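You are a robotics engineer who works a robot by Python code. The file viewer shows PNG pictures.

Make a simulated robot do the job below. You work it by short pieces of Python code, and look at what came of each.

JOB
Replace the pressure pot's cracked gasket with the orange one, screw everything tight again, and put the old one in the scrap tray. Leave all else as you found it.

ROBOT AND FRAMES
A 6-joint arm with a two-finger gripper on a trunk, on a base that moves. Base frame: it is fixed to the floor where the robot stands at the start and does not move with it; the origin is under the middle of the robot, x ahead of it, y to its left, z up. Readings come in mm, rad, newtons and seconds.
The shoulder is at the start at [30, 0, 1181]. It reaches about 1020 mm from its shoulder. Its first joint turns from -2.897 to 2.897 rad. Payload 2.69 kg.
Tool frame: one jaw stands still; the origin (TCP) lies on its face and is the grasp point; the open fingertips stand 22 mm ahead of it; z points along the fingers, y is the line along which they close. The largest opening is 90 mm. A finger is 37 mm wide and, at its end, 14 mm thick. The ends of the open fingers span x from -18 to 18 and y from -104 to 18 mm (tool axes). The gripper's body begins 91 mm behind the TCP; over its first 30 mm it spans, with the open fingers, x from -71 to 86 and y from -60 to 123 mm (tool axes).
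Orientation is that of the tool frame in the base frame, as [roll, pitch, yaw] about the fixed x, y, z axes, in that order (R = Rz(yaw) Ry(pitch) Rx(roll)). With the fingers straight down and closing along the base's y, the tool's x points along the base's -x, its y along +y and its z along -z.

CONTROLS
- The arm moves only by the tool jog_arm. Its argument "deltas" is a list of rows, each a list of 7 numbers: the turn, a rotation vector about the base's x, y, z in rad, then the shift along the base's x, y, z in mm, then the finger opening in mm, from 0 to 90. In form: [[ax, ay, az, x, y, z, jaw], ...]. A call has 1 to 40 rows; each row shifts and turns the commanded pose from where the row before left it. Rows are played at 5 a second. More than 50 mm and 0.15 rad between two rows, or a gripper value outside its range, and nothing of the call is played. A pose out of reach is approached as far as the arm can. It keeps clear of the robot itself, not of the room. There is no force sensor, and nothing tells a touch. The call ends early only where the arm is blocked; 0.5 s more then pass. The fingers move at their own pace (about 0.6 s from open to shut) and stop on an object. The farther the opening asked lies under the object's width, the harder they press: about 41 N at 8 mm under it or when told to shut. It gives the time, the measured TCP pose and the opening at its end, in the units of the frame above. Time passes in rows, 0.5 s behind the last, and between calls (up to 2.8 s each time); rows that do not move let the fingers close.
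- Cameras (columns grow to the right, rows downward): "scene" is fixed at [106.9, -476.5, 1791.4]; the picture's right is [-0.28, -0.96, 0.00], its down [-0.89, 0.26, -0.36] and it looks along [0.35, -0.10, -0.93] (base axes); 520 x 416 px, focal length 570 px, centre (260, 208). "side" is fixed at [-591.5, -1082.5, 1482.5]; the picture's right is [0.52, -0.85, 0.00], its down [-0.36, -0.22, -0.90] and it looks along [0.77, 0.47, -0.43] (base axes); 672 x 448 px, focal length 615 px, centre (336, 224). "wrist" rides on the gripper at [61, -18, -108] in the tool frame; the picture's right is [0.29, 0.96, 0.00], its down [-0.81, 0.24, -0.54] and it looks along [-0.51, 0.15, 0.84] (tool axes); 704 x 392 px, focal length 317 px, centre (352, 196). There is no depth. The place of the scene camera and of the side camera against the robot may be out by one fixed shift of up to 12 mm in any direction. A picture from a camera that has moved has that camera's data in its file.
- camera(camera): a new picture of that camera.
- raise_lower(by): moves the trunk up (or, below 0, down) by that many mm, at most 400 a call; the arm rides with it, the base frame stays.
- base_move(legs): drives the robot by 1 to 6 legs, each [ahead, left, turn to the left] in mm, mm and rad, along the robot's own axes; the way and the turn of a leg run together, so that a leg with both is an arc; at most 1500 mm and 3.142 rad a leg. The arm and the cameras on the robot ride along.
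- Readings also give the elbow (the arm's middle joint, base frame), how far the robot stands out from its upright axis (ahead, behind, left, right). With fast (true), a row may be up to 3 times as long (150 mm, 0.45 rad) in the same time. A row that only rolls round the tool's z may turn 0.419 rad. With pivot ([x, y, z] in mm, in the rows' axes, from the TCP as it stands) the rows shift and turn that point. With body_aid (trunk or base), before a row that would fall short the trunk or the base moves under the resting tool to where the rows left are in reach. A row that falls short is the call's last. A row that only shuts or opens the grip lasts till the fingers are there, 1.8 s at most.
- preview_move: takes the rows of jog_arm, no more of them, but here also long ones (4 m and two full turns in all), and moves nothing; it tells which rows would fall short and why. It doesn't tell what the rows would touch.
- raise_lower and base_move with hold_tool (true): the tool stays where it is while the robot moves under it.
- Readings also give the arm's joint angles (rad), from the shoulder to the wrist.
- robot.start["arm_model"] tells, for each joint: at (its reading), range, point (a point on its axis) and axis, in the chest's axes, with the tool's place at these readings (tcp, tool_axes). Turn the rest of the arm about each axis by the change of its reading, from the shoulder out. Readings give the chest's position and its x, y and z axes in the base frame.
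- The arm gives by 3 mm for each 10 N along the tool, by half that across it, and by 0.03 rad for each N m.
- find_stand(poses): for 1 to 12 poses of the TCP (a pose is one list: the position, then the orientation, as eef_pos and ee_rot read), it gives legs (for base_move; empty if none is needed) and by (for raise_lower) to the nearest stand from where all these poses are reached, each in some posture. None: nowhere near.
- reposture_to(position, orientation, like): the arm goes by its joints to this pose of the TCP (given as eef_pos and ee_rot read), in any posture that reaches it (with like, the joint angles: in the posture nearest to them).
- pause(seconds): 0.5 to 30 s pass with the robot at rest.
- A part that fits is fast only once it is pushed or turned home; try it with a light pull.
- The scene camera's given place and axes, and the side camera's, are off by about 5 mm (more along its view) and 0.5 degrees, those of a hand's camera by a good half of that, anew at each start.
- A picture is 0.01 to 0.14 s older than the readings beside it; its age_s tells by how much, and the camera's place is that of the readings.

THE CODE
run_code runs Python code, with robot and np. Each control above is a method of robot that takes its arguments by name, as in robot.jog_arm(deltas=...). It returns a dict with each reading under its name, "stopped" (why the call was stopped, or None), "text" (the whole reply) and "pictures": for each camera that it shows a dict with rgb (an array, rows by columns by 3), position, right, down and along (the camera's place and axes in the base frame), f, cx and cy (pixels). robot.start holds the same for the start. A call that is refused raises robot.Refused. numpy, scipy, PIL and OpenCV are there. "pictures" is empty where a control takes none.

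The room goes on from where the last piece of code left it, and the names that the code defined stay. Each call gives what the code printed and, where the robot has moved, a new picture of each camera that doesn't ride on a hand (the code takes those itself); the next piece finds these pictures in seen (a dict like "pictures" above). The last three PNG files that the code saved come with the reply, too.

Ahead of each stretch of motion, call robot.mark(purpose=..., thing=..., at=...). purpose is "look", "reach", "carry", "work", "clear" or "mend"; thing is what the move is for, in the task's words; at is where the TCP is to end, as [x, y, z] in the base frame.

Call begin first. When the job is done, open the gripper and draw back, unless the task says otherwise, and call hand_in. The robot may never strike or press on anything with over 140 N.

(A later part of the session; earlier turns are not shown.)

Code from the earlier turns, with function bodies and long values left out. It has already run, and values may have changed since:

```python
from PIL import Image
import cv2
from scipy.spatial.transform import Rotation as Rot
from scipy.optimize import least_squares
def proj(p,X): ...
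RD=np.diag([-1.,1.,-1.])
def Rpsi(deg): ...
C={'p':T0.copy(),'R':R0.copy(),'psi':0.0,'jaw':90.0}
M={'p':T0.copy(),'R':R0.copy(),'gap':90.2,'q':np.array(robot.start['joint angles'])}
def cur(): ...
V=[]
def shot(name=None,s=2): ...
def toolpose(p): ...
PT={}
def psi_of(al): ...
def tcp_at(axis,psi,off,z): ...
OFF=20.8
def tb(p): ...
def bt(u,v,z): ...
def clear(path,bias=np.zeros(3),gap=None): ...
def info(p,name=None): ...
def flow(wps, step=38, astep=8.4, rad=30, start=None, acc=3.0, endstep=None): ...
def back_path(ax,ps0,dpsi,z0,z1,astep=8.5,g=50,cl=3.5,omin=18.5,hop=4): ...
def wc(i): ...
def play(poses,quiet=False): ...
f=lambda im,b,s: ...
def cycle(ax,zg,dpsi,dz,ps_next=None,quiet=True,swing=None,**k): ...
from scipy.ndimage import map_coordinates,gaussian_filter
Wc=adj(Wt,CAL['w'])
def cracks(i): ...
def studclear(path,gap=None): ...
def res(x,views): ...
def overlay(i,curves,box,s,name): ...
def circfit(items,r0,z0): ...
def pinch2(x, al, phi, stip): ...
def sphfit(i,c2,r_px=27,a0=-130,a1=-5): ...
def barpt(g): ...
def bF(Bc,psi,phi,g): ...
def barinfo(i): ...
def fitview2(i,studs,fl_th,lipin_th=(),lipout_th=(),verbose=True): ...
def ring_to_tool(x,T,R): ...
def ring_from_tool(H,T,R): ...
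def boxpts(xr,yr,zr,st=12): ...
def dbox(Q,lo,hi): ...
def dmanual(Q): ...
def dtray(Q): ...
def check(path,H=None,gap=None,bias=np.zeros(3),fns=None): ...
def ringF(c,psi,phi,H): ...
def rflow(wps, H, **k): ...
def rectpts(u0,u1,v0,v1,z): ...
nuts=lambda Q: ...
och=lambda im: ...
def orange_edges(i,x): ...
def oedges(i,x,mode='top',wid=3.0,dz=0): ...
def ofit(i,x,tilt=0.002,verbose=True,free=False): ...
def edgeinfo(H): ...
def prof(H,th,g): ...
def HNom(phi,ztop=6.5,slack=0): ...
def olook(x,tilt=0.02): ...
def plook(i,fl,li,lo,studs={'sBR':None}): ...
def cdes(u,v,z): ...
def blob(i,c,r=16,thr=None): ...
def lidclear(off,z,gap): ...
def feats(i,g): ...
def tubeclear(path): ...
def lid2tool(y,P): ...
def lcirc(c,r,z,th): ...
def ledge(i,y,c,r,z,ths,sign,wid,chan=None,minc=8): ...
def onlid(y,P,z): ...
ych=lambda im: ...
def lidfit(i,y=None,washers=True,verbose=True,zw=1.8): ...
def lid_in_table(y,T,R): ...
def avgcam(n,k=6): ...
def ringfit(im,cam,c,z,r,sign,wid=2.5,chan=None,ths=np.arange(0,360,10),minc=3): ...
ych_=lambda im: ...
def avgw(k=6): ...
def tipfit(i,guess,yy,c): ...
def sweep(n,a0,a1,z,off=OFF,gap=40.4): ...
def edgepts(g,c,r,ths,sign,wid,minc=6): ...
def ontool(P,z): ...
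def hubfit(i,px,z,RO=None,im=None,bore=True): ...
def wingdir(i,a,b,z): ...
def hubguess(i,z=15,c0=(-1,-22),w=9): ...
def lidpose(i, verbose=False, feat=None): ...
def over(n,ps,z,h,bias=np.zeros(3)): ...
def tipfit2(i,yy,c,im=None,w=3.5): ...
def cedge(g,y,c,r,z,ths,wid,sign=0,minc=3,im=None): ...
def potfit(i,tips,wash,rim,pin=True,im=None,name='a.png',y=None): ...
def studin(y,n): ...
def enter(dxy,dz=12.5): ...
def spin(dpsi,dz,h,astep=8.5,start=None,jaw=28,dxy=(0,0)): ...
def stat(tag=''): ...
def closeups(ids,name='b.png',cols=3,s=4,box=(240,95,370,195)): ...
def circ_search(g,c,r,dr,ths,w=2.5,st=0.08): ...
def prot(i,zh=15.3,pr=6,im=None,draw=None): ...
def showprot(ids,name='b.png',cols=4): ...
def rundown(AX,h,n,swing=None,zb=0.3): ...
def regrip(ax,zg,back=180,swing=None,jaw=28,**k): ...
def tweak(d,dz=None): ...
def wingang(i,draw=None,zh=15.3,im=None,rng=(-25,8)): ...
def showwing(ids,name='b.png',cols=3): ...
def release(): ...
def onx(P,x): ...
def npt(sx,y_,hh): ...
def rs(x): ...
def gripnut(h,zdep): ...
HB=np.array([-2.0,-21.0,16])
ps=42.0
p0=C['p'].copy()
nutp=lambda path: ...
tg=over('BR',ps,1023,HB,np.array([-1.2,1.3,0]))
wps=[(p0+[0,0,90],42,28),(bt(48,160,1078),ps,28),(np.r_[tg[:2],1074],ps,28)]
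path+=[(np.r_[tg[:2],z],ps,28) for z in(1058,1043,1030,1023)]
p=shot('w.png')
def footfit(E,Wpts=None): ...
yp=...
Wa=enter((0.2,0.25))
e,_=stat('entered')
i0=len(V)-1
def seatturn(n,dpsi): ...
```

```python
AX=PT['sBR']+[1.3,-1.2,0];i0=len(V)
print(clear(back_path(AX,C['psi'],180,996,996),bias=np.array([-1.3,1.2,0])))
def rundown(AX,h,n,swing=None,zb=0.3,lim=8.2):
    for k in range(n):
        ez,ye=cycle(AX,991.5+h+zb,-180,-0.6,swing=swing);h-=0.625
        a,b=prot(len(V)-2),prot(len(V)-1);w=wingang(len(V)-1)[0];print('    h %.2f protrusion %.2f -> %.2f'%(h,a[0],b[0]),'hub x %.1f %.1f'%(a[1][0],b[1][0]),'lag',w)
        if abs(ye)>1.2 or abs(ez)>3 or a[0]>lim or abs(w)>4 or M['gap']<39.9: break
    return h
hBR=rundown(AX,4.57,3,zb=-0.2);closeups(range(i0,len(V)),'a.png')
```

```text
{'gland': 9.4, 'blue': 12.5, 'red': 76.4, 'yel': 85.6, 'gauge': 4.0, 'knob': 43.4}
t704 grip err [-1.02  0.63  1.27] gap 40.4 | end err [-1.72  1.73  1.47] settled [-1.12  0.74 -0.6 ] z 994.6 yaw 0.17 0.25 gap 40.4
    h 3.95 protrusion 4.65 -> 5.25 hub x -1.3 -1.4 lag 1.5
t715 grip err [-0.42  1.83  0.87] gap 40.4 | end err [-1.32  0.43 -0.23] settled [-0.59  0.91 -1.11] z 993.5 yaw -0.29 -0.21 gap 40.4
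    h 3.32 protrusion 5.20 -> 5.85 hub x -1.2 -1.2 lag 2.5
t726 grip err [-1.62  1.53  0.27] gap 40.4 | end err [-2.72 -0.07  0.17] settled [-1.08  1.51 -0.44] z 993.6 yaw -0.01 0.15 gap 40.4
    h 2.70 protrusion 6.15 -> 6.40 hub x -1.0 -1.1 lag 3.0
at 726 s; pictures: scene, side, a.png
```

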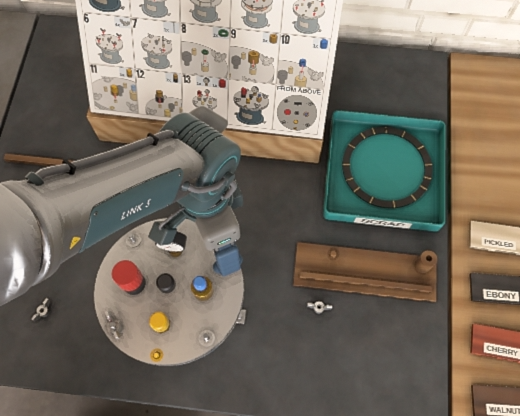

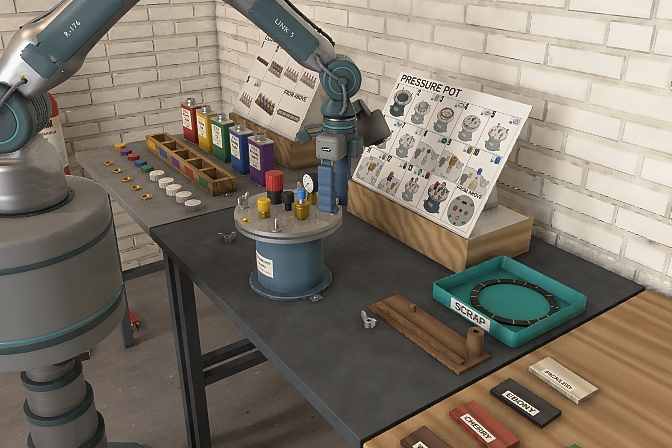

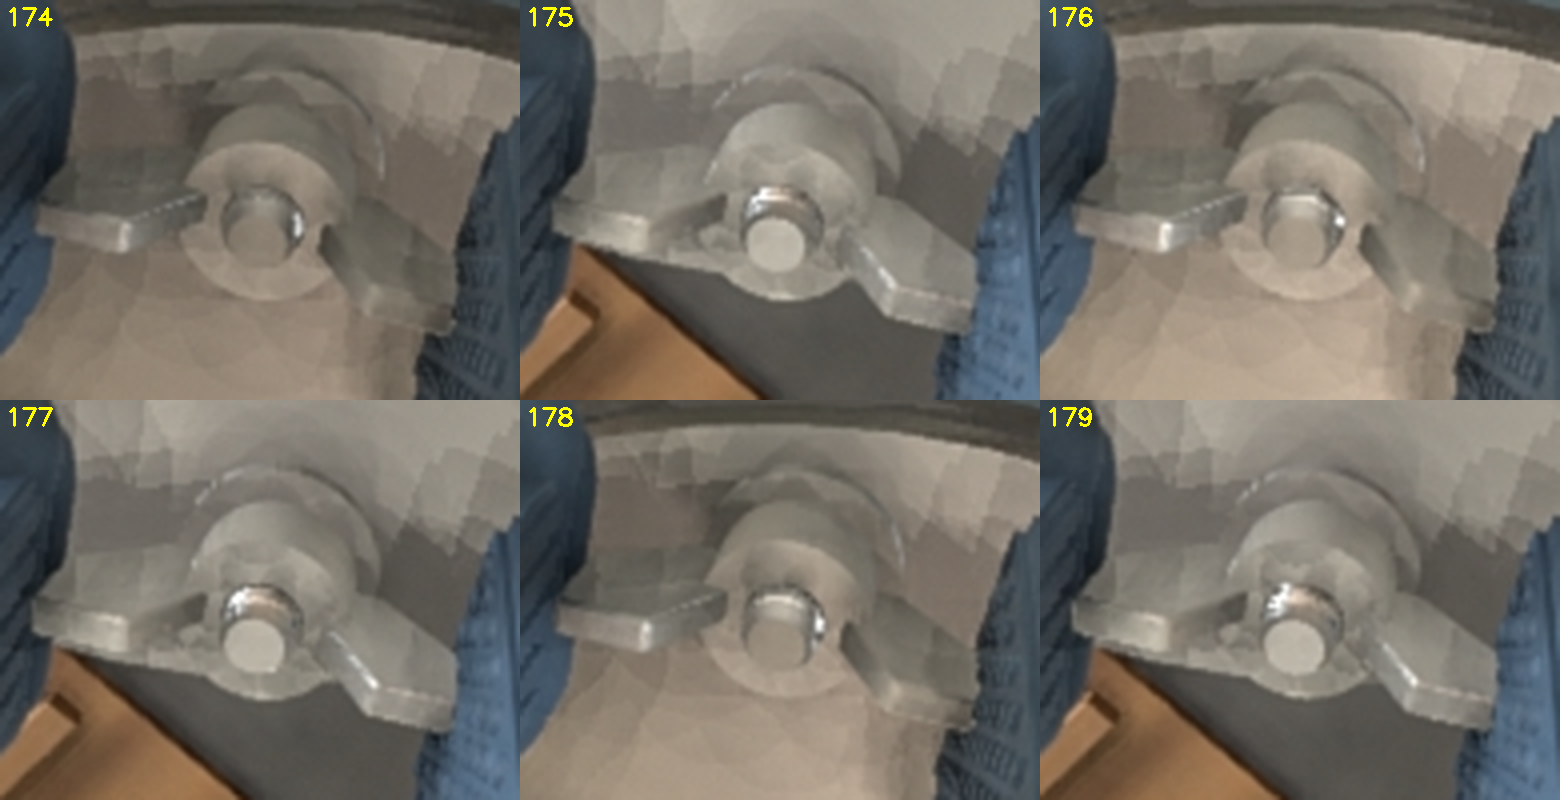

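```python
def rundown(AX,h,n,pend,swing=None,zb=0.3,lim=8.6):
    w=wingang(len(V)-1)[0]
    for k in range(n):
        pn=C['psi']+180+float(np.clip(w-0.3,-1,3.5))
        ez,ye=cycle(AX,991.5+h+zb,pend-pn,-0.6,ps_next=pn,swing=swing);h-=0.625
        a,b=prot(len(V)-2),prot(len(V)-1);w=wingang(len(V)-1)[0];print('    h %.2f protrusion %.2f -> %.2f'%(h,a[0],b[0]),'hub x %.1f %.1f'%(a[1][0],b[1][0]),'lag',wingang(len(V)-2)[0],w)
        if abs(ye)>1.2 or abs(ez)>3 or a[0]>lim or abs(w)>4 or M['gap']<39.9: break
    return h
i0=len(V);hBR=rundown(AX,hBR,4,psi_of(-150),zb=-0.1,lim=8.4);closeups(range(i0,len(V)),'a.png',cols=4,s=3)
```

```text
t738 grip err [-1.72  0.83  0.17] gap 40.4 | end err [-2.62  0.53  0.37] settled [-1.51  1.37 -0.64] z 992.9 yaw 0.05 0.09 gap 40.4
    h 2.07 protrusion 6.50 -> 7.05 hub x -1.6 -1.6 lag -1.5 2.0
t749 grip err [-1.92  2.23 -0.63] gap 40.4 | end err [-1.42 -0.97  0.37] settled [-1.53  2.39 -1.7 ] z 991.1 yaw 0.22 0.32 gap 40.4
    h 1.45 protrusion 6.95 -> 7.70 hub x -1.2 -1.2 lag -3.5 3.0
t760 grip err [-1.62  2.43  0.67] gap 40.2 | end err [-1.82 -0.67  0.97] settled [-1.18  1.31 -1.28] z 990.9 yaw 0.22 0.33 gap 40.2
    h 0.82 protrusion 7.80 -> 8.30 hub x -1.1 -1.2 lag -5.5 -5.0
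at 760 s; pictures: scene, side, a.png
```

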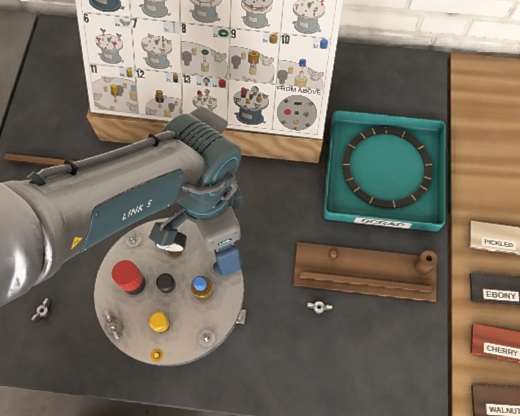

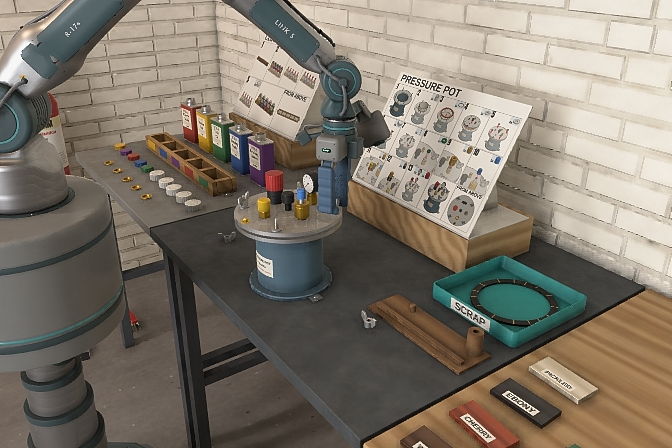

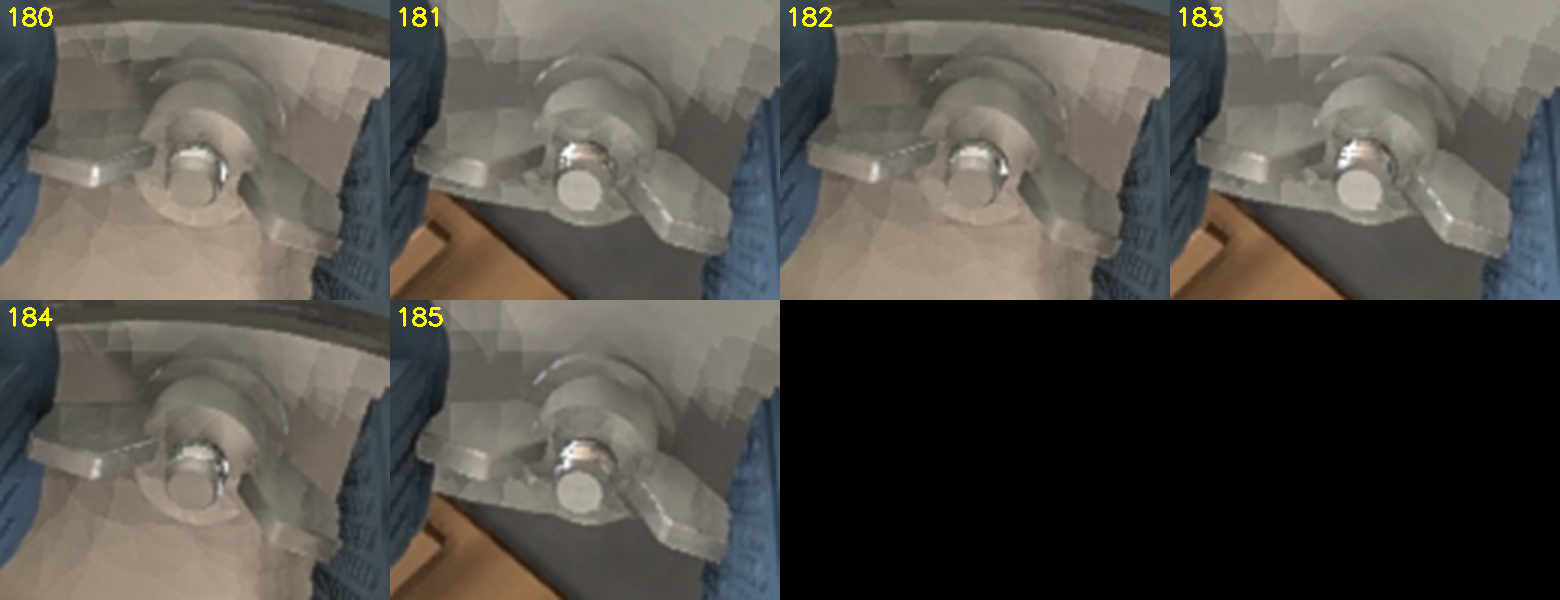

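```python
i0=len(V)
pn=C['psi']+175.5
ez,ye=cycle(AX,991.5+hBR,psi_of(-150)-pn,-0.6,ps_next=pn);hBR-=0.61
print(prot(len(V)-2),prot(len(V)-1),wingang(len(V)-2),wingang(len(V)-1))
if M['gap']>39.9:
    regrip(AX,991.8);print(wingang(len(V)-1))
    e,ye=tweak(-75);print(wingang(len(V)-1))
showwing(range(i0,len(V)))
```

```text
t771 grip err [-0.72  1.73  0.47] gap 40.1 | end err [-3.32 -0.57  0.37] settled [-1.4   2.46 -1.11] z 990.6 yaw 0.39 0.47 gap 40.1
(8.35, array([ -1.74, -20.97,  15.3 ])) (8.85, array([ -1.8 , -21.08,  15.3 ])) (np.float64(-0.5), np.float64(11.2), np.float64(92.2)) (np.float64(-0.5), np.float64(11.2), np.float64(-82.7))
regrip t777 psi 97.3 cmd z 991.8 err [-1.56  1.48 -0.94] z 990.9 yaw -0.11 0.08 gap 40.1 view 188
   prot (9.2, array([ -0.38, -21.09,  15.3 ]))
(np.float64(0.0), np.float64(11.6), np.float64(97.3))
turn -75 t780 psi 22.3 cmd z 991.5 err [ 0.17  1.15 -0.57] z 991.0 yaw 0.12 0.19 gap 40.1 view 189
(np.float64(-14.5), np.float64(12.0), np.float64(7.9))
186 lag, wing height, nut angle (np.float64(-0.5), np.float64(11.2), np.float64(92.2))
187 lag, wing height, nut angle (np.float64(-0.5), np.float64(11.2), np.float64(-82.7))
188 lag, wing height, nut angle (np.float64(0.0), np.float64(11.6), np.float64(97.3))
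189 lag, wing height, nut angle (np.float64(-14.5), np.float64(12.0), np.float64(7.9))
at 780 s; pictures: scene, side, b.png
```

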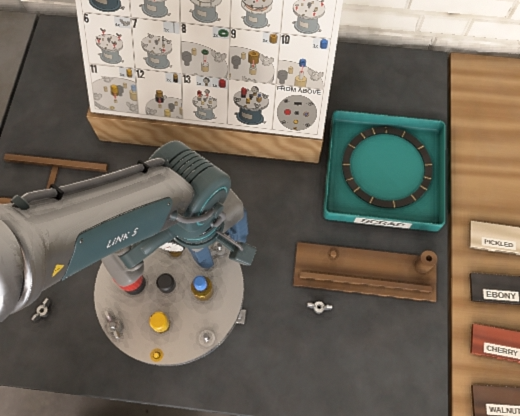

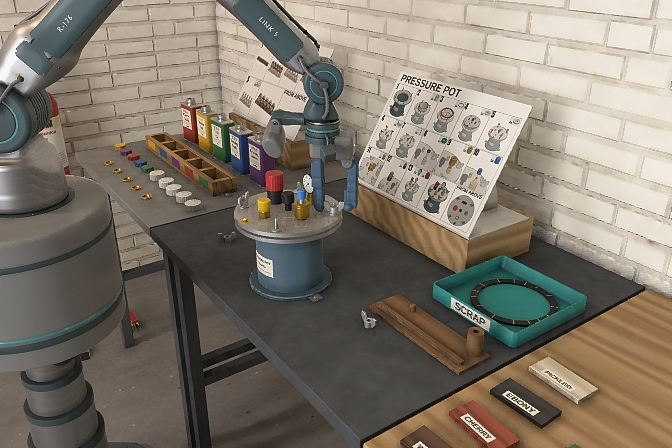

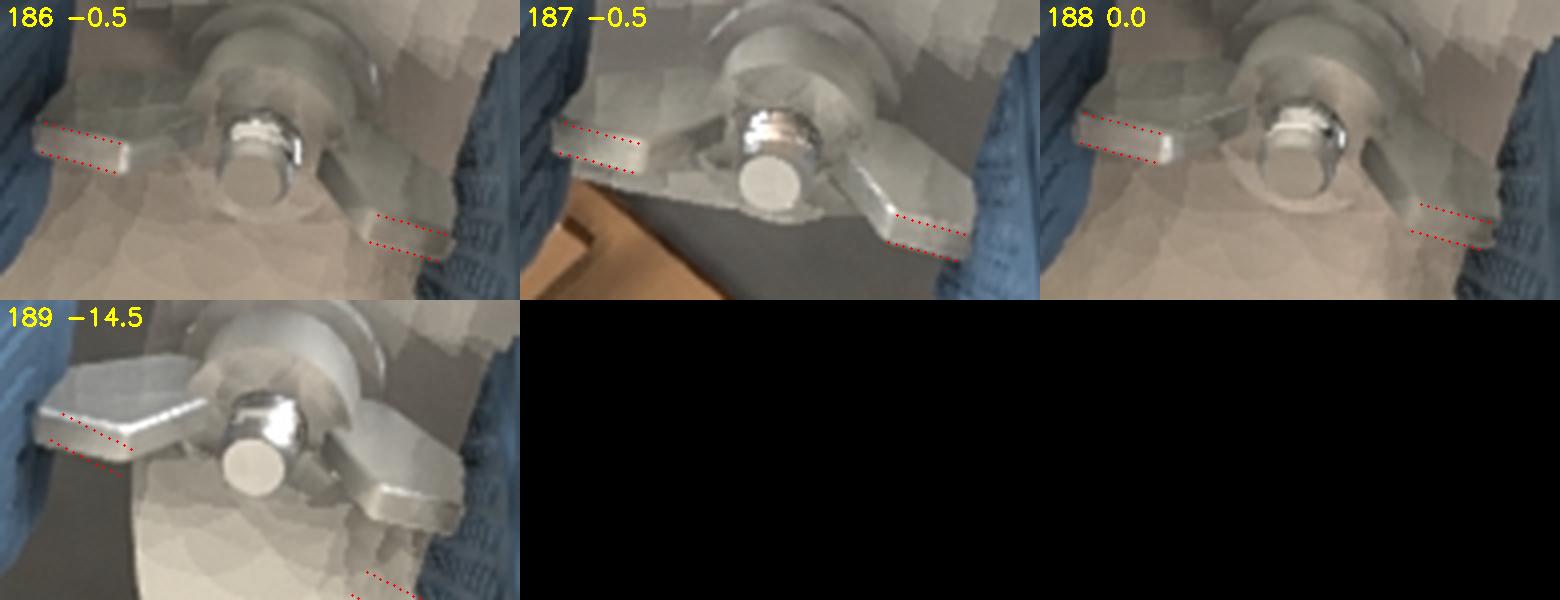

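```python
def wing2(i,c,draw=None,lo=-6,hi=22):
    im=V[i]['rgb'];g=gaussian_filter(im.astype(float).mean(2),0.5);best=None
    for a in np.radians(np.arange(lo,hi,0.5)):
        ey=np.array([np.sin(a),np.cos(a),0]);ex=np.array([np.cos(a),-np.sin(a),0])
        for dx in np.arange(-1.5,1.51,0.25):
            P=np.array([[c+[dx,0,-11.5]+sg*r*ey+sx*1.6*ex for r in np.linspace(13,20,10)] for sg in(-1,1) for sx in(-1,1)])
            v=[map_coordinates(g,(proj(Wc,(P+s*0.35*ex).reshape(-1,3))-.5)[:,::-1].T,order=1).reshape(4,-1) for s in(-1,1)]
            sc=np.sqrt(np.minimum(np.abs((v[0]-v[1]).mean(1)),15)).sum()
            if best is None or sc>best[0]: best=(sc,a,dx,P)
    T,R=toolpose(V[i]);ps=np.degrees(Rot.from_matrix(R@RD.T).as_rotvec()[2])
    if draw is not None:
        b=(240,115,370,190);o=np.ascontiguousarray(f(im,b,4))
        for q in (proj(Wc,best[3].reshape(-1,3))-b[:2])*4: cv2.circle(o,(int(q[0]),int(q[1])),1,(255,0,0),-1)
        cv2.putText(o,'%d %.1f'%(i,np.degrees(best[1])),(5,25),0,0.8,(255,255,0),2);draw.append(o)
    return round(float(np.degrees(best[1])),1),round(float(ps+np.degrees(best[1])),1)
def tiles(t,name,cols=3):
    t=list(t)
    while len(t)%cols: t.append(t[0]*0)
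    Image.fromarray(np.vstack([np.hstack(t[k:k+cols]) for k in range(0,len(t),cols)])).save(name)
def tighten(ig,steps=(-15,-15,-15,-15)):
    c=prot(ig)[1];t=[];w0=wing2(ig,c,t);w=wing2(len(V)-1,c,t);print(w0,w)
    for d in steps:
        if w[0]-w0[0]>3.5: break
        e,ye=tweak(d);w=wing2(len(V)-1,c,t);print('   lag, nut angle',w)
    tiles(t,'b.png');return c
cc=tighten(188)
```

```text
(0.0, 97.3) (1.5, 23.9)
turn -15 t781 psi 7.3 cmd z 991.4 err [ 2.65  1.21 -1.02] z 990.4 yaw -0.11 0.13 gap 40.0 view 190
   lag, nut angle (5.5, 12.9)
at 781 s; pictures: scene, side, b.png
```

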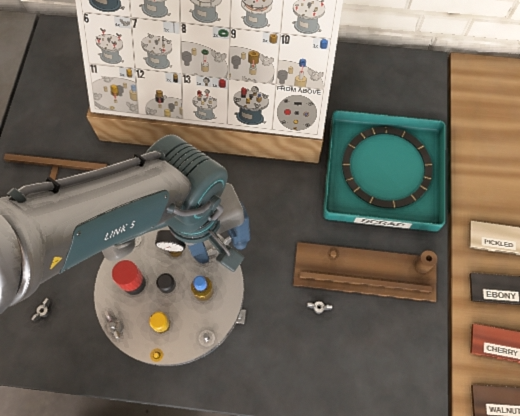

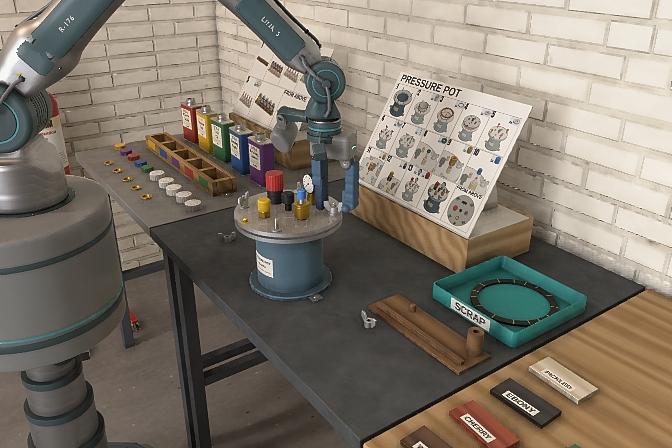

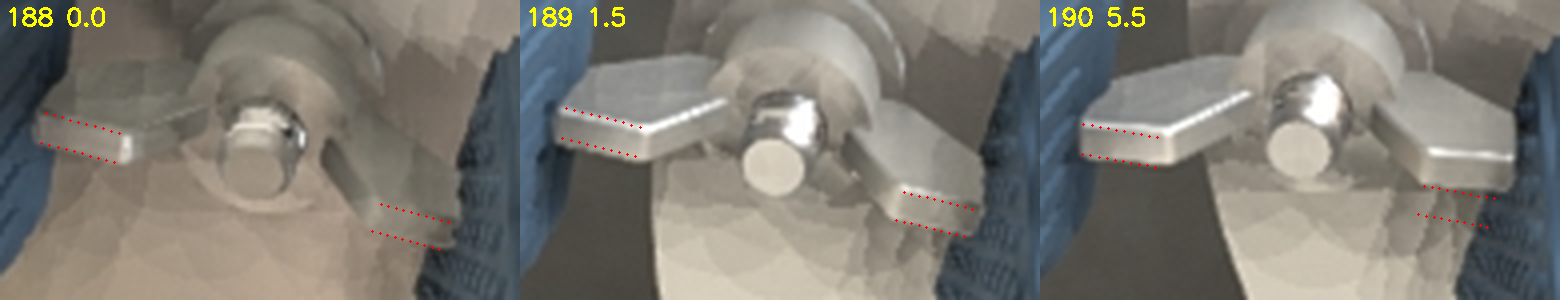

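```python
t=[];print(wing2(190,np.array([2.0,-20.6,15.3]),t),prot(190,draw=None));tiles(t,'b.png',1)
T,R=toolpose(V[190]);print(clear([(T,7.3,40)]),clear([cur()],bias=np.array([-1.3,1.2,0])))
i=len(V)-1
# FR nut on the bench from stored views
for j,px in((28,(303.5,129)),):
    T,R=toolpose(V[j]);T=(T+V[j]['T'])/2;o=hubfit(j,px,T[2]-810.5);print(T+R@o[0])
for j in(167,168,169):
    T,R=toolpose(V[j]);T=(T+V[j]['T'])/2;z=T[2]-810.5
    try:
        q=proj(wc(j),np.array([403.66,-160.57,810.5]));o=hubfit(j,q,z);print(j,q,o,T+R@o[0])
    except Exception as e: print(j,e)
p0=C['p'].copy();ps0=C['psi'];ax=p0-Rpsi(ps0)[:,1]*OFF
rel=[(tcp_at(ax,ps0,OFF+0.5,p0[2]),ps0,45),(tcp_at(ax,ps0+4,OFF+1.5,p0[2]+1),ps0+4,47),(tcp_at(ax,ps0+9,OFF+2.2,p0[2]+8),ps0+9,47),(tcp_at(ax,ps0+14,OFF+2.2,p0[2]+26),ps0+14,47),(tcp_at(ax,ps0+22,OFF+2.2,p0[2]+52),ps0+22,47)]
for q in rel: print(clear([q],bias=np.array([-1.3,1.2,0])))
```

```text
(10.5, 17.9) (1.0, array([ -3.43, -21.65,  15.3 ]))
{'gland': 22.1, 'blue': 27.6, 'red': 77.6, 'yel': 87.4, 'gauge': 3.0, 'knob': 42.1} {'gland': 19.5, 'blue': 25.0, 'red': 77.4, 'yel': 86.1, 'gauge': 4.7, 'knob': 41.1}
[ 403.66 -160.57  810.49]
167 [525.36 115.46] [array([40.28, 61.79, 18.3 ]), np.float64(9.199107961554832), np.float64(0.031098370695583633), array([40.28, 61.82,  4.27])] [ 401.89 -160.56  810.37]
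168 [530.28 121.67] [array([37.94, 63.73, 15.38]), np.float64(7.4284989919628055), np.float64(0.5356447370965736), array([38.04, 64.1 ,  4.11])] [ 403.66 -160.58  810.18]
numpy/_core/fromnumeric.py:3860: RuntimeWarning: Mean of empty slice.
  return _methods._mean(a, axis=axis, dtype=dtype,
numpy/_core/_methods.py:144: RuntimeWarning: invalid value encountered in scalar divide
  ret = ret.dtype.type(ret / rcount)
169 [434.93 281.58] [array([-240.7 ,  195.93,  212.47]), np.float64(9.0), np.float64(nan), array([-240.7 ,  195.93,    4.2 ])] [ 404.85 -160.12  811.06]
{'gland': 19.4, 'blue': 24.9, 'red': 76.9, 'yel': 85.7, 'gauge': 4.3, 'knob': 40.6}
{'gland': 17.1, 'blue': 22.0, 'red': 75.4, 'yel': 84.6, 'gauge': 4.3, 'knob': 39.6}
{'gland': 14.6, 'blue': 19.7, 'red': 73.5, 'yel': 84.2, 'gauge': 4.8, 'knob': 39.0}
{'gland': 13.0, 'blue': 20.0, 'red': 76.0, 'yel': 83.9, 'gauge': 6.2, 'knob': 39.0}
{'gland': 24.7, 'blue': 17.4, 'red': 76.8, 'yel': 86.9, 'gauge': 11.4, 'knob': 44.2}
at 781 s; pictures: b.png
```

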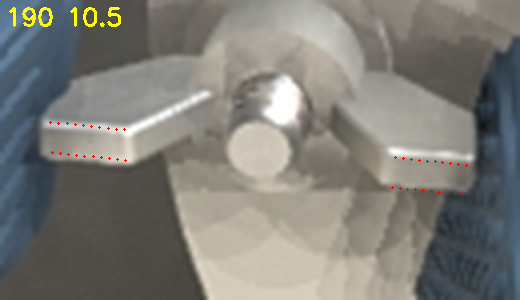

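```python
p0=C['p'].copy();ps0=C['psi'];ey=Rpsi(ps0)[:,1]
rel=[(p0+ey*0.4,ps0,44),(p0+ey*1.2,ps0,47),(p0+ey*1.3+[0,0,4],ps0,47),(p0+ey*1.3+[0,0,15],ps0,47),(p0+ey*1.3+[0,0,32],ps0+2,47),(p0+ey*1.3+[0,0,54],ps0+6,47)]
axn=np.array([402.8,-160.6,0]);ps=42.0;BT=np.array([0.5,2.0,-1.0])
tg=tcp_at(axn,ps,OFF+8,828)-BT;a=rel[-1]
wps=[(a[0]+[0,0,32],ps0+12,50),(bt(0,120,1072),35,60),(bt(*tb(tg)[:2]+[4,-8],1010),ps,60),(tg+[0,0,62],ps,60)]
go=flow(wps,step=40,astep=8.3,rad=[22,60,50],start=a,acc=1.5,endstep=2)+[(tg+[0,0,z],ps,60) for z in(42,26,13,4,0)]
print(len(go),clear(rel+go,bias=np.array([-1.3,1.2,0])),studclear(go),check(go));print([(*tb(q[0]).round().tolist(),round(q[1])) for q in go])
```

```text
18 {'gland': 19.0, 'blue': 24.9, 'red': 25.5, 'yel': 78.1, 'gauge': 3.7, 'knob': 39.9} 64.33463816128193 {'fing-man': 253.8, 'fing-tray': 280.8, 'fing-pot': 52.1, 'fing-floor': 6.0, 'hand-man': 277.4, 'hand-tray': 341.5, 'hand-pot': 53.2, 'hand-floor': 90.0}
[(56.0, -46.0, 1070.0, 18), (45.0, -12.0, 1076.0, 23), (33.0, 24.0, 1075.0, 26), (21.0, 59.0, 1074.0, 29), (8.0, 95.0, 1071.0, 32), (-4.0, 129.0, 1063.0, 35), (-17.0, 162.0, 1051.0, 37), (-30.0, 194.0, 1035.0, 39), (-42.0, 224.0, 1015.0, 41), (-50.0, 242.0, 984.0, 42), (-52.0, 248.0, 947.0, 42), (-54.0, 250.0, 910.0, 42), (-54.0, 252.0, 891.0, 42), (-54.0, 252.0, 871.0, 42), (-54.0, 252.0, 855.0, 42), (-54.0, 252.0, 842.0, 42), (-54.0, 252.0, 833.0, 42), (-54.0, 252.0, 829.0, 42)]
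at 781 s; pictures: none, as the robot has not moved
```

```python
robot.mark(purpose='clear',thing='back-right wing nut',at=[float(x) for x in a[0]])
r=play(rel[:3],True);shot();t=[];print(wing2(len(V)-1,np.array([-1.0,-22,19.3]),t),M['e'])
robot.mark(purpose='reach',thing='front-right wing nut',at=[float(tg[0]),float(tg[1]),825.0])
r=play(rel[3:]+go);p=shot('w.png');info(p);tiles(t,'b.png',1)
i=len(V)-1;o=hubfit(i,hubguess(i,17,(-1,-28)),17,RO=9.15);print(o)
```

```text
(6.0, 13.3) [1.68 3.53 0.37]
t787.1 pos [ 382.4 -140.5  829.1] psi 42.0 err [-0.62  0.73  0.07] rot err(deg) [-0.2  -0.34 -0.17] gap 59.6 q1 0.40 q7 -1.08 
   settled [ 382.85 -140.4   828.17] err [-0.17  0.83 -0.86] yaw err -0.20 
[array([ -1.98, -28.16,  17.78]), 9.15, np.float64(0.02518396147191293), array([ -1.98, -28.16,   4.22])]
at 787 s; pictures: scene, side, w.png, b.png
```

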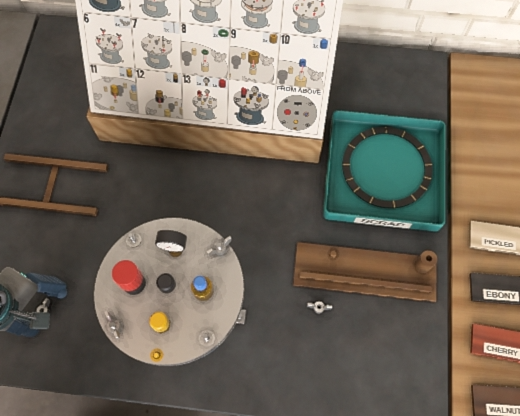

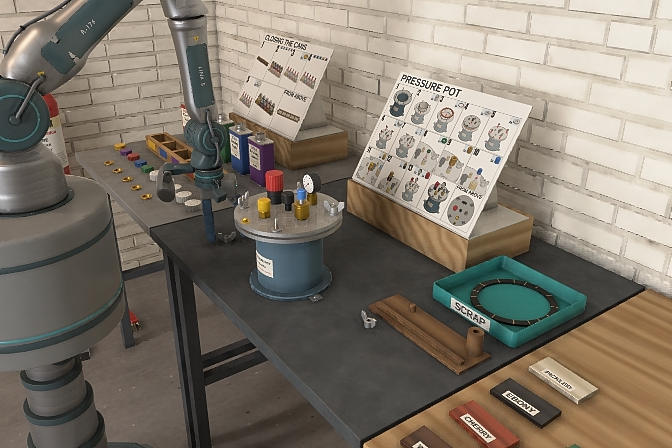

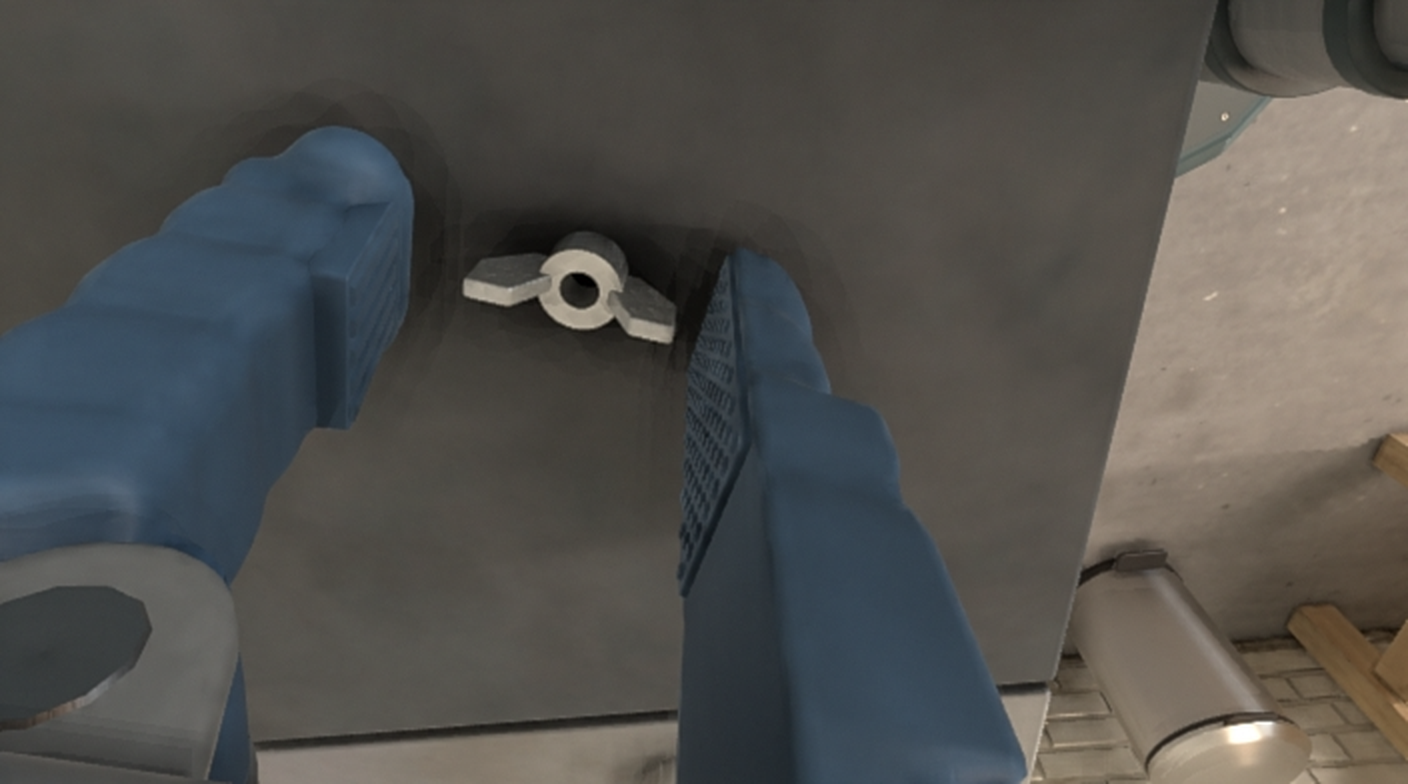

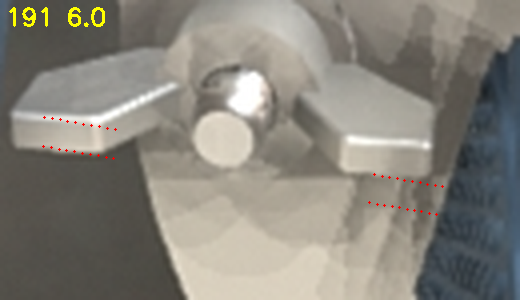

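```python
HBm=gripnut(o[0],o[0][2]-14.8)
assert 39.9<M['gap']<41 and abs(HBm[2]-15.3)<1.5
HB=np.array([HBm[0]-0.35,-21.0,16]);ps=42.0
tg=over('FR',ps,1023,HB,np.array([0.3,2.2,0]));p0=C['p'].copy()
wps=[(p0+[0,0,90],42,28),(bt(-75,160,1052),ps,28),(np.r_[tg[:2],1048],ps,28)]
path=flow(wps,step=40,astep=8,rad=[60,60],endstep=3)
path[-1]=(np.r_[tg[:2],1044],ps,28);path+=[(np.r_[tg[:2],z],ps,28) for z in(1036,1028,1023)]
cl=clear(path,bias=np.array([0.3,2.2,0]));print(len(path),cl,nutp(path),studclear(path,gap=40.4));print([tb(q[0]).round().tolist() for q in path])
assert min(cl.values())>8 and nutp(path)>15
robot.mark(purpose='carry',thing='front-right wing nut',at=[float(tg[0]),float(tg[1]),997.0])
r=play(path);p=shot('w.png');info(p,'sFR');Wa=avgw()
Image.fromarray(f(Wa.astype(np.uint8),(265,90,355,180),12)).save('b.png')
print(hubfit(len(V)-1,(305.5,150),15,RO=9.15,im=Wa))
```

```text
t788.8 pos [ 387.7 -143.4  827.3] psi 42.0 err [-0.62  2.53  1.27] rot err(deg) [-0.12 -0.18 -0.34] gap 40.6 q1 0.40 q7 -1.09 
   settled [ 387.34 -143.78  825.3 ] err [-0.98  2.15 -0.73] yaw err -0.10 
[array([ -0.47, -20.97,  15.19]), 9.15, np.float64(0.033965721315634134), array([ -0.46, -20.98,   4.22])]
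17 {'gland': 19.5, 'blue': 19.5, 'red': 13.5, 'yel': 29.7, 'gauge': 65.0, 'knob': 37.8} 31.0 21.59350926889018
[[-47.0, 249.0, 839.0], [-47.0, 249.0, 865.0], [-49.0, 245.0, 903.0], [-53.0, 232.0, 939.0], [-59.0, 213.0, 971.0], [-65.0, 192.0, 1003.0], [-71.0, 166.0, 1031.0], [-76.0, 132.0, 1047.0], [-78.0, 94.0, 1051.0], [-80.0, 55.0, 1050.0], [-82.0, 17.0, 1049.0], [-84.0, -22.0, 1049.0], [-85.0, -47.0, 1048.0], [-85.0, -60.0, 1044.0], [-85.0, -60.0, 1036.0], [-85.0, -60.0, 1028.0], [-85.0, -60.0, 1023.0]]
t792.6 pos [ 233.5 -415.9 1023.2] psi 42.0 err [-0.22  0.93  0.17] rot err(deg) [-0.32 -0.29 -0.4 ] gap 40.6 q1 1.13 q7 -1.84 
   settled [ 232.37 -414.92 1021.59] err [-1.35  1.91 -1.44] yaw err -0.20 [ -2.26 -21.72  35.43]
[array([ -1.3 , -21.02,  17.12]), 9.15, np.float64(0.031223594631176077), array([ -1.28, -21.02,   4.38])]
at 793 s; pictures: scene, side, w.png, b.png
```

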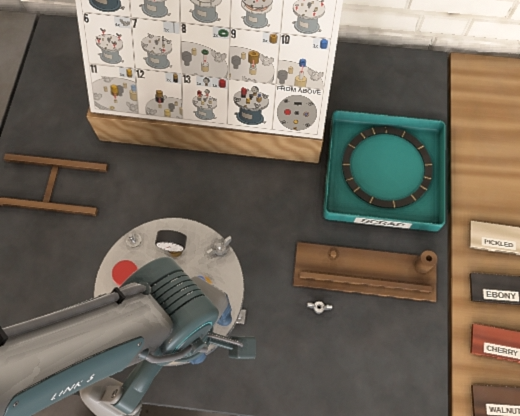

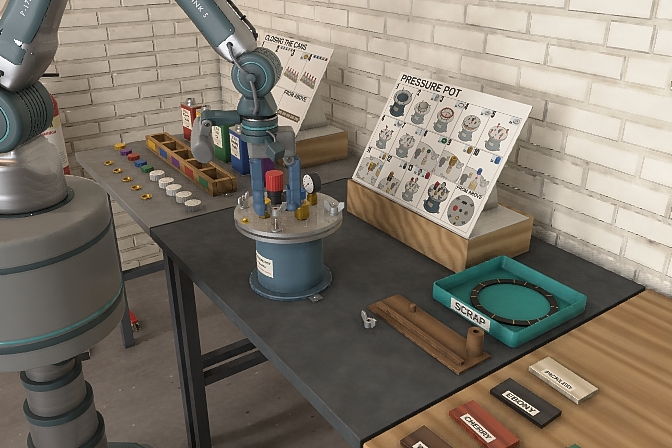

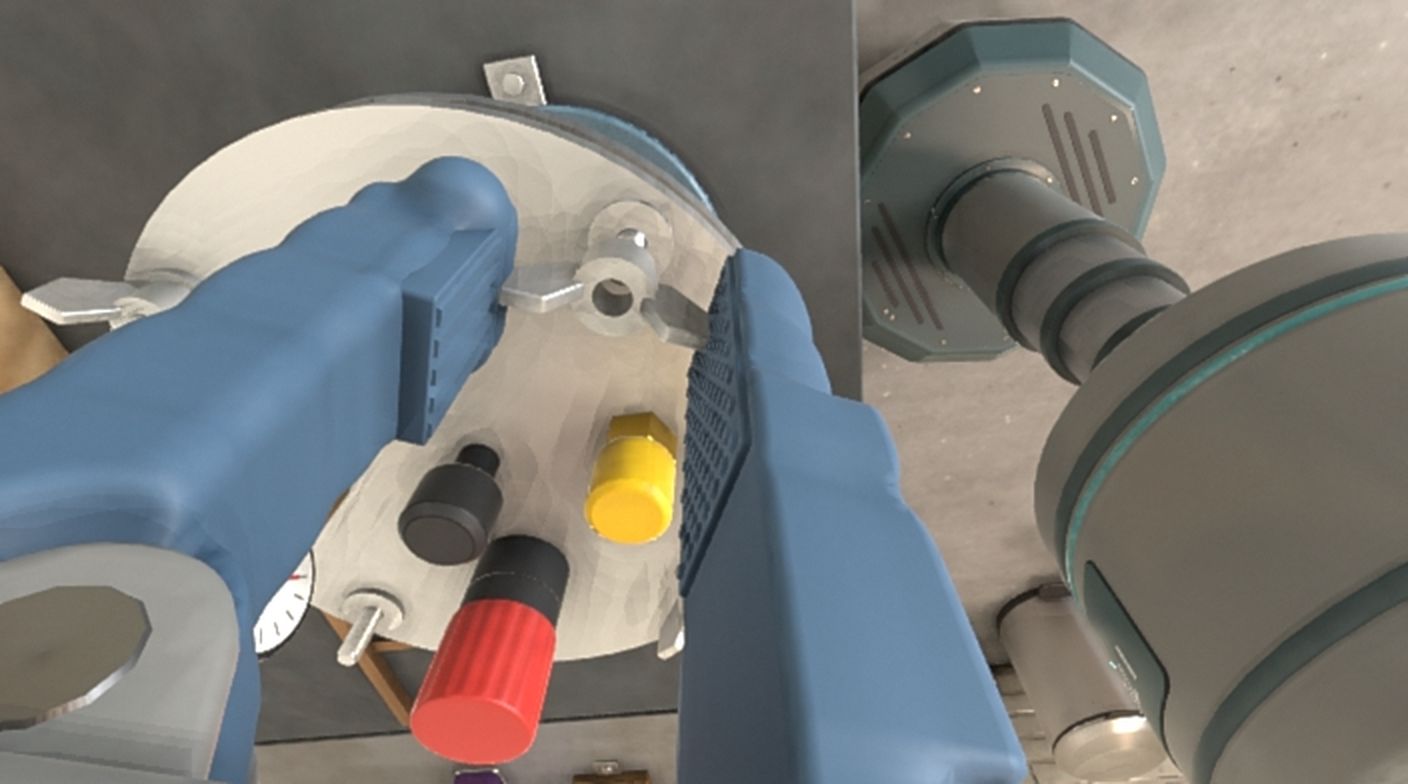

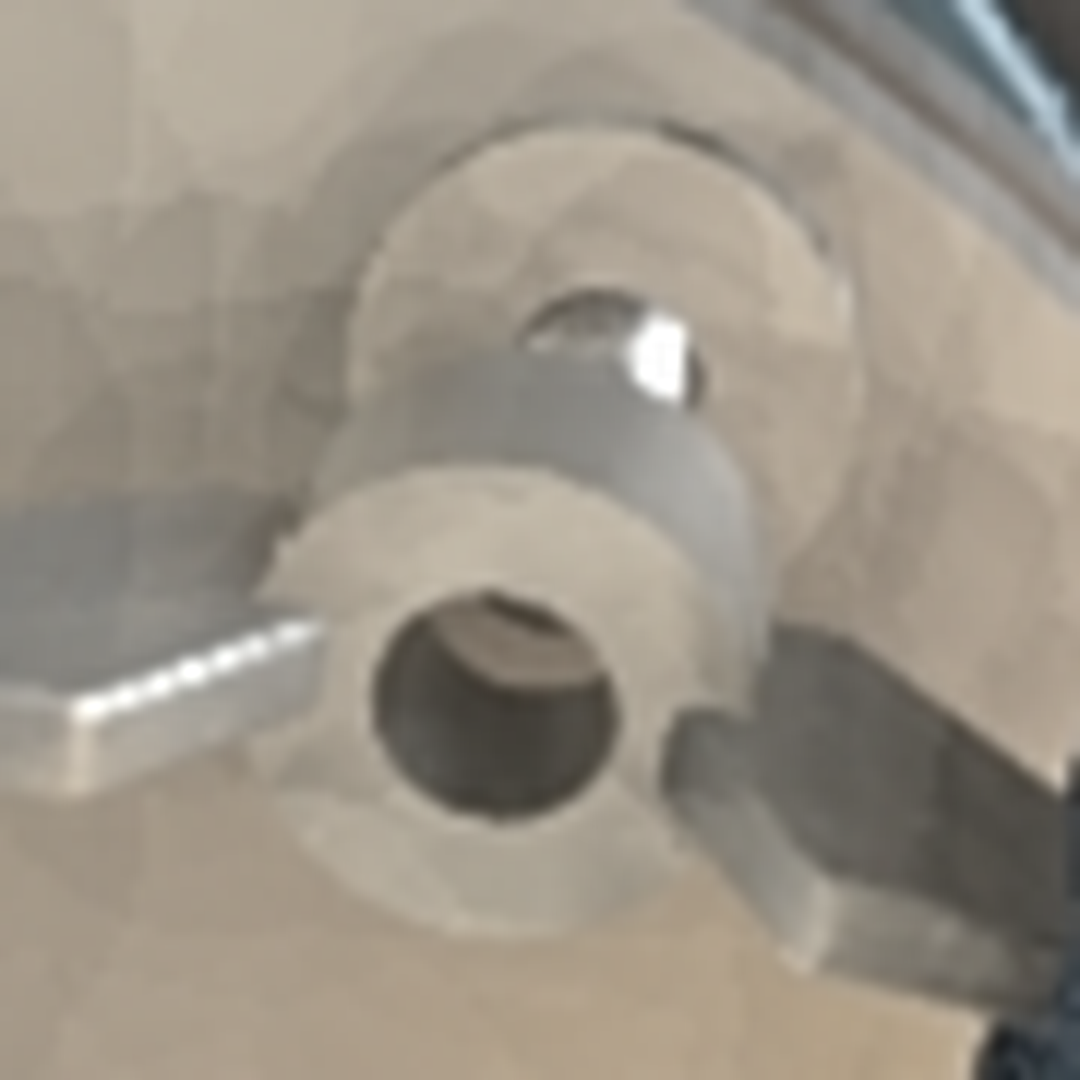

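```python
sp=footfit([(521,342),(545,305),(590,287),(630,290),(680,318),(703,360),(705,395)],[(350,340),(380,235),(450,165),(530,128),(620,122),(720,155),(810,235),(855,320),(862,400),(835,490),(790,555)]);print(sp,HB,sp-HB[:2])
```

```text
z 57.094606133709135 foot [ -2.76 -20.51] 0.07238534172176436
washer [ -2.83 -20.71  11.49] 0.09777531756583002
vertical [ 0.02  0.12 21.  ]
[ -2.78 -20.63] [ -0.82 -21.    16.  ] [-1.96  0.37]
at 793 s; pictures: none, as the robot has not moved
```

```python
Wa=enter((-1.85,0.3));e,_=stat('entered');i0=len(V)-1
o=hubfit(i0,(306,148),15,RO=9.15,im=Wa);print(o)
if e[2]<1.5 and abs(o[0][2]-17)<1.5:
    seatturn('front-right wing nut',-180)
print(PT['sFR']);closeups(range(i0,len(V)),'a.png')
```

```text
t794.4 pos [ 236.2 -413.1 1011.3] psi 42.0 err [1.28 2.23 0.77] rot err(deg) [-0.37 -0.33 -0.34] gap 40.6 q1 1.12 q7 -1.84 
   settled [ 233.73 -413.9  1009.37] err [-1.19  1.43 -1.16] yaw err -0.16 
entered t794 psi 42.0 cmd z 1010.5 err [ 0.04  1.83 -0.19] z 1010.3 yaw -0.34 -0.16 gap 40.6 view 196
[array([ -1.31, -21.05,  17.13]), 9.15, np.float64(0.05625793380954036), array([ -1.32, -21.03,   4.34])]
down t796 psi 42.0 cmd z 996.3 err [-0.16  1.5   1.15] z 997.5 yaw -0.34 -0.15 gap 40.6 view 197
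axis cmd [ 249.58 -430.38  996.33] prot (3.8, array([ -0.45, -21.01,  15.3 ]))
turn t801 psi -138.0 cmd z 995.7 err [-1.5   0.45  1.25] z 997.0 yaw 0.05 0.16 gap 40.6 view 198
prot (4.55, array([ -0.62, -21.  ,  15.3 ]))
[ 248.68 -429.66  986.25]
at 801 s; pictures: scene, side, b.png, a.png
```

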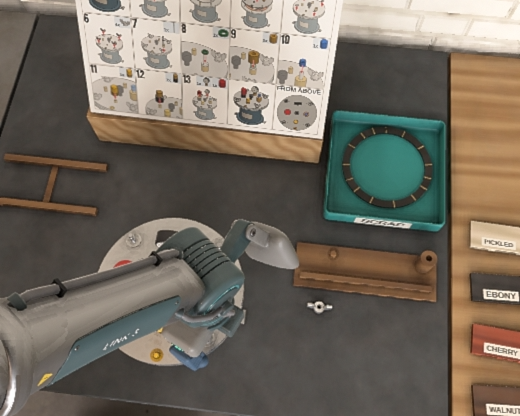

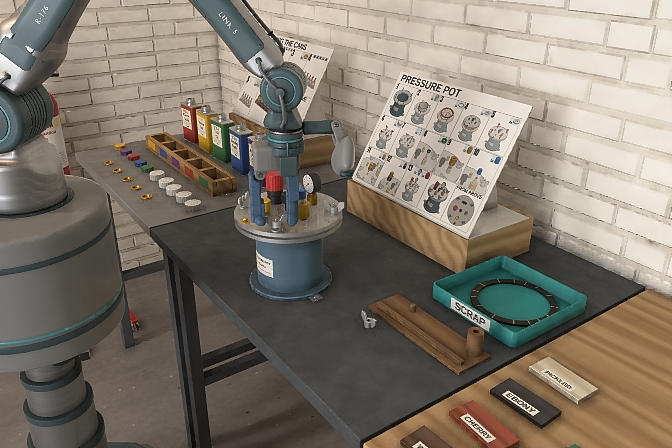

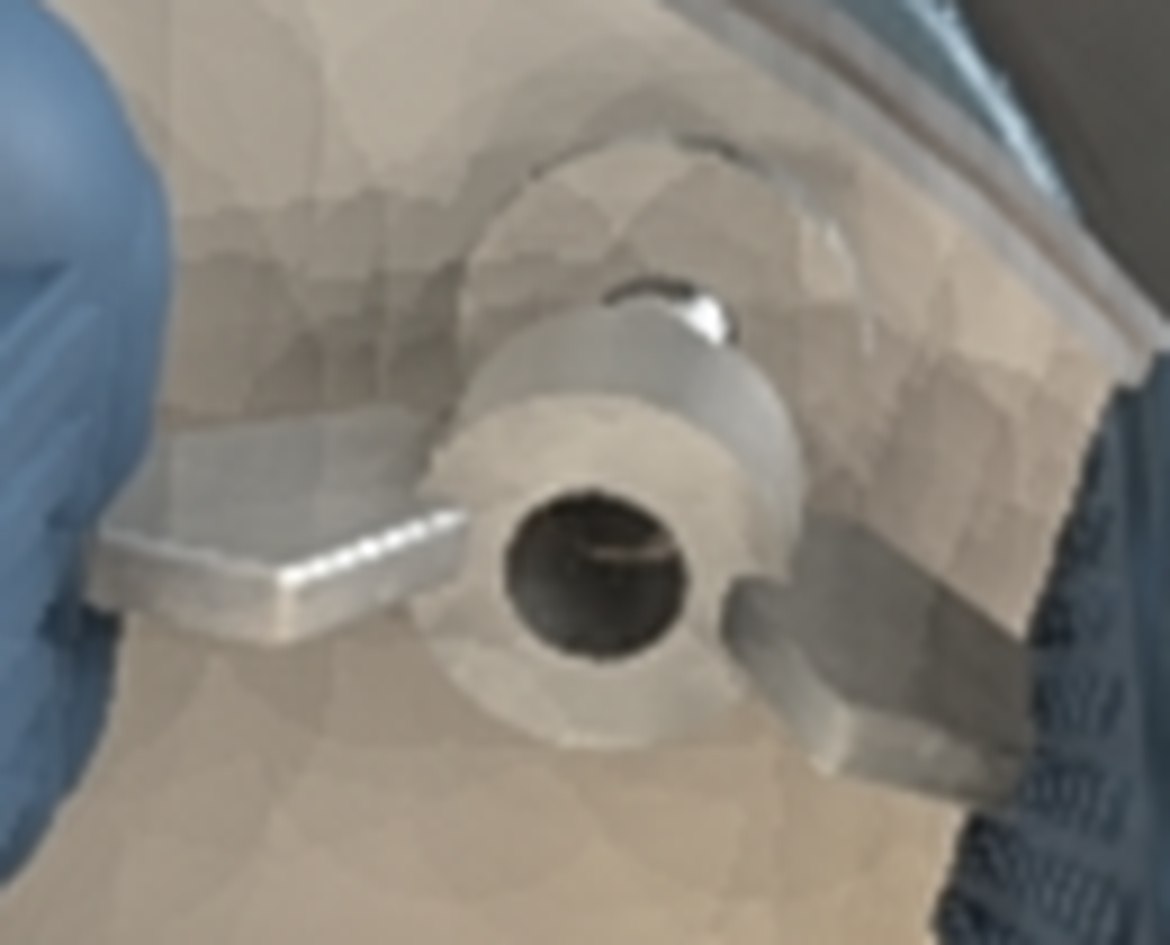

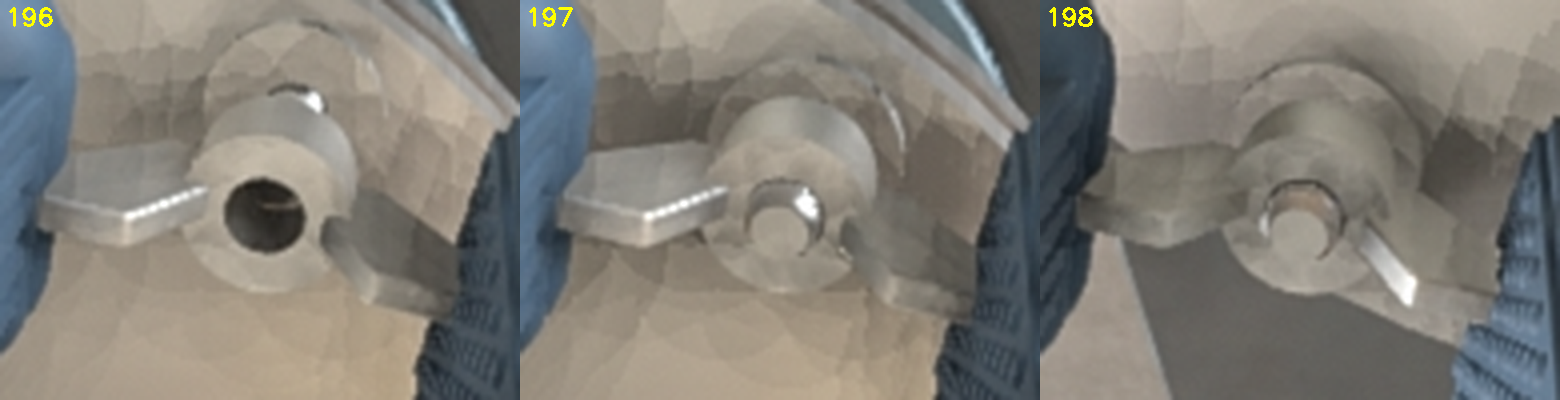

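```python
def rundown(AX,h,n,pend,w,swing=None,zb=0.3,lim=8.6,**kw):
    for k in range(n):
        pn=C['psi']+180+float(np.clip(w,-2.5,2.5))
        ez,ye=cycle(AX,991.5+h+zb,pend-pn,-0.6,ps_next=pn,swing=swing,**kw);h-=0.625
        a,b=prot(len(V)-2),prot(len(V)-1);w=wing2(len(V)-2,a[1],lo=-7,hi=7)[0]+0.3;print('    h %.2f protrusion %.2f -> %.2f'%(h,a[0],b[0]),'hub x %.1f %.1f'%(a[1][0],b[1][0]),'lag',w)
        if abs(ye)>1.2 or abs(ez)>3 or a[0]>lim or abs(w)>4 or M['gap']<39.9: break
    return h,w
print(wing2(197,prot(197)[1]))
AX=PT['sFR']+[0.9,-1.1,0];i0=len(V)
print(clear(back_path(AX,C['psi'],182,996,996),bias=np.array([-0.9,1.1,0])))
hFR,wl=rundown(AX,4.45,3,-138.0,2.0,zb=0.0);closeups(range(i0,len(V)),'a.png')
```

```text
(2.5, 44.4)
{'gland': 8.4, 'blue': 12.4, 'red': 76.9, 'yel': 16.7, 'gauge': 76.9, 'knob': 42.5}
t812 grip err [ 0.48  2.13 -0.33] gap 40.6 | end err [-2.02  0.63  0.97] settled [-1.46  2.49 -0.66] z 994.7 yaw 0.16 0.31 gap 40.6
    h 3.83 protrusion 4.25 -> 5.35 hub x 0.1 -0.1 lag 0.8
t823 grip err [0.98 0.53 0.37] gap 40.6 | end err [-1.82  0.63  1.37] settled [-0.58  1.87 -0.51] z 994.2 yaw 0.16 0.14 gap 40.6
    h 3.20 protrusion 5.05 -> 6.40 hub x -1.1 -1.1 lag 0.8
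t834 grip err [ 1.48  1.13 -0.53] gap 40.6 | end err [-1.32  0.33  0.77] settled [-1.28  1.65 -0.27] z 993.9 yaw -0.24 -0.14 gap 40.6
    h 2.58 protrusion 5.70 -> 6.70 hub x -0.7 -0.8 lag -0.2
at 834 s; pictures: scene, side, a.png
```

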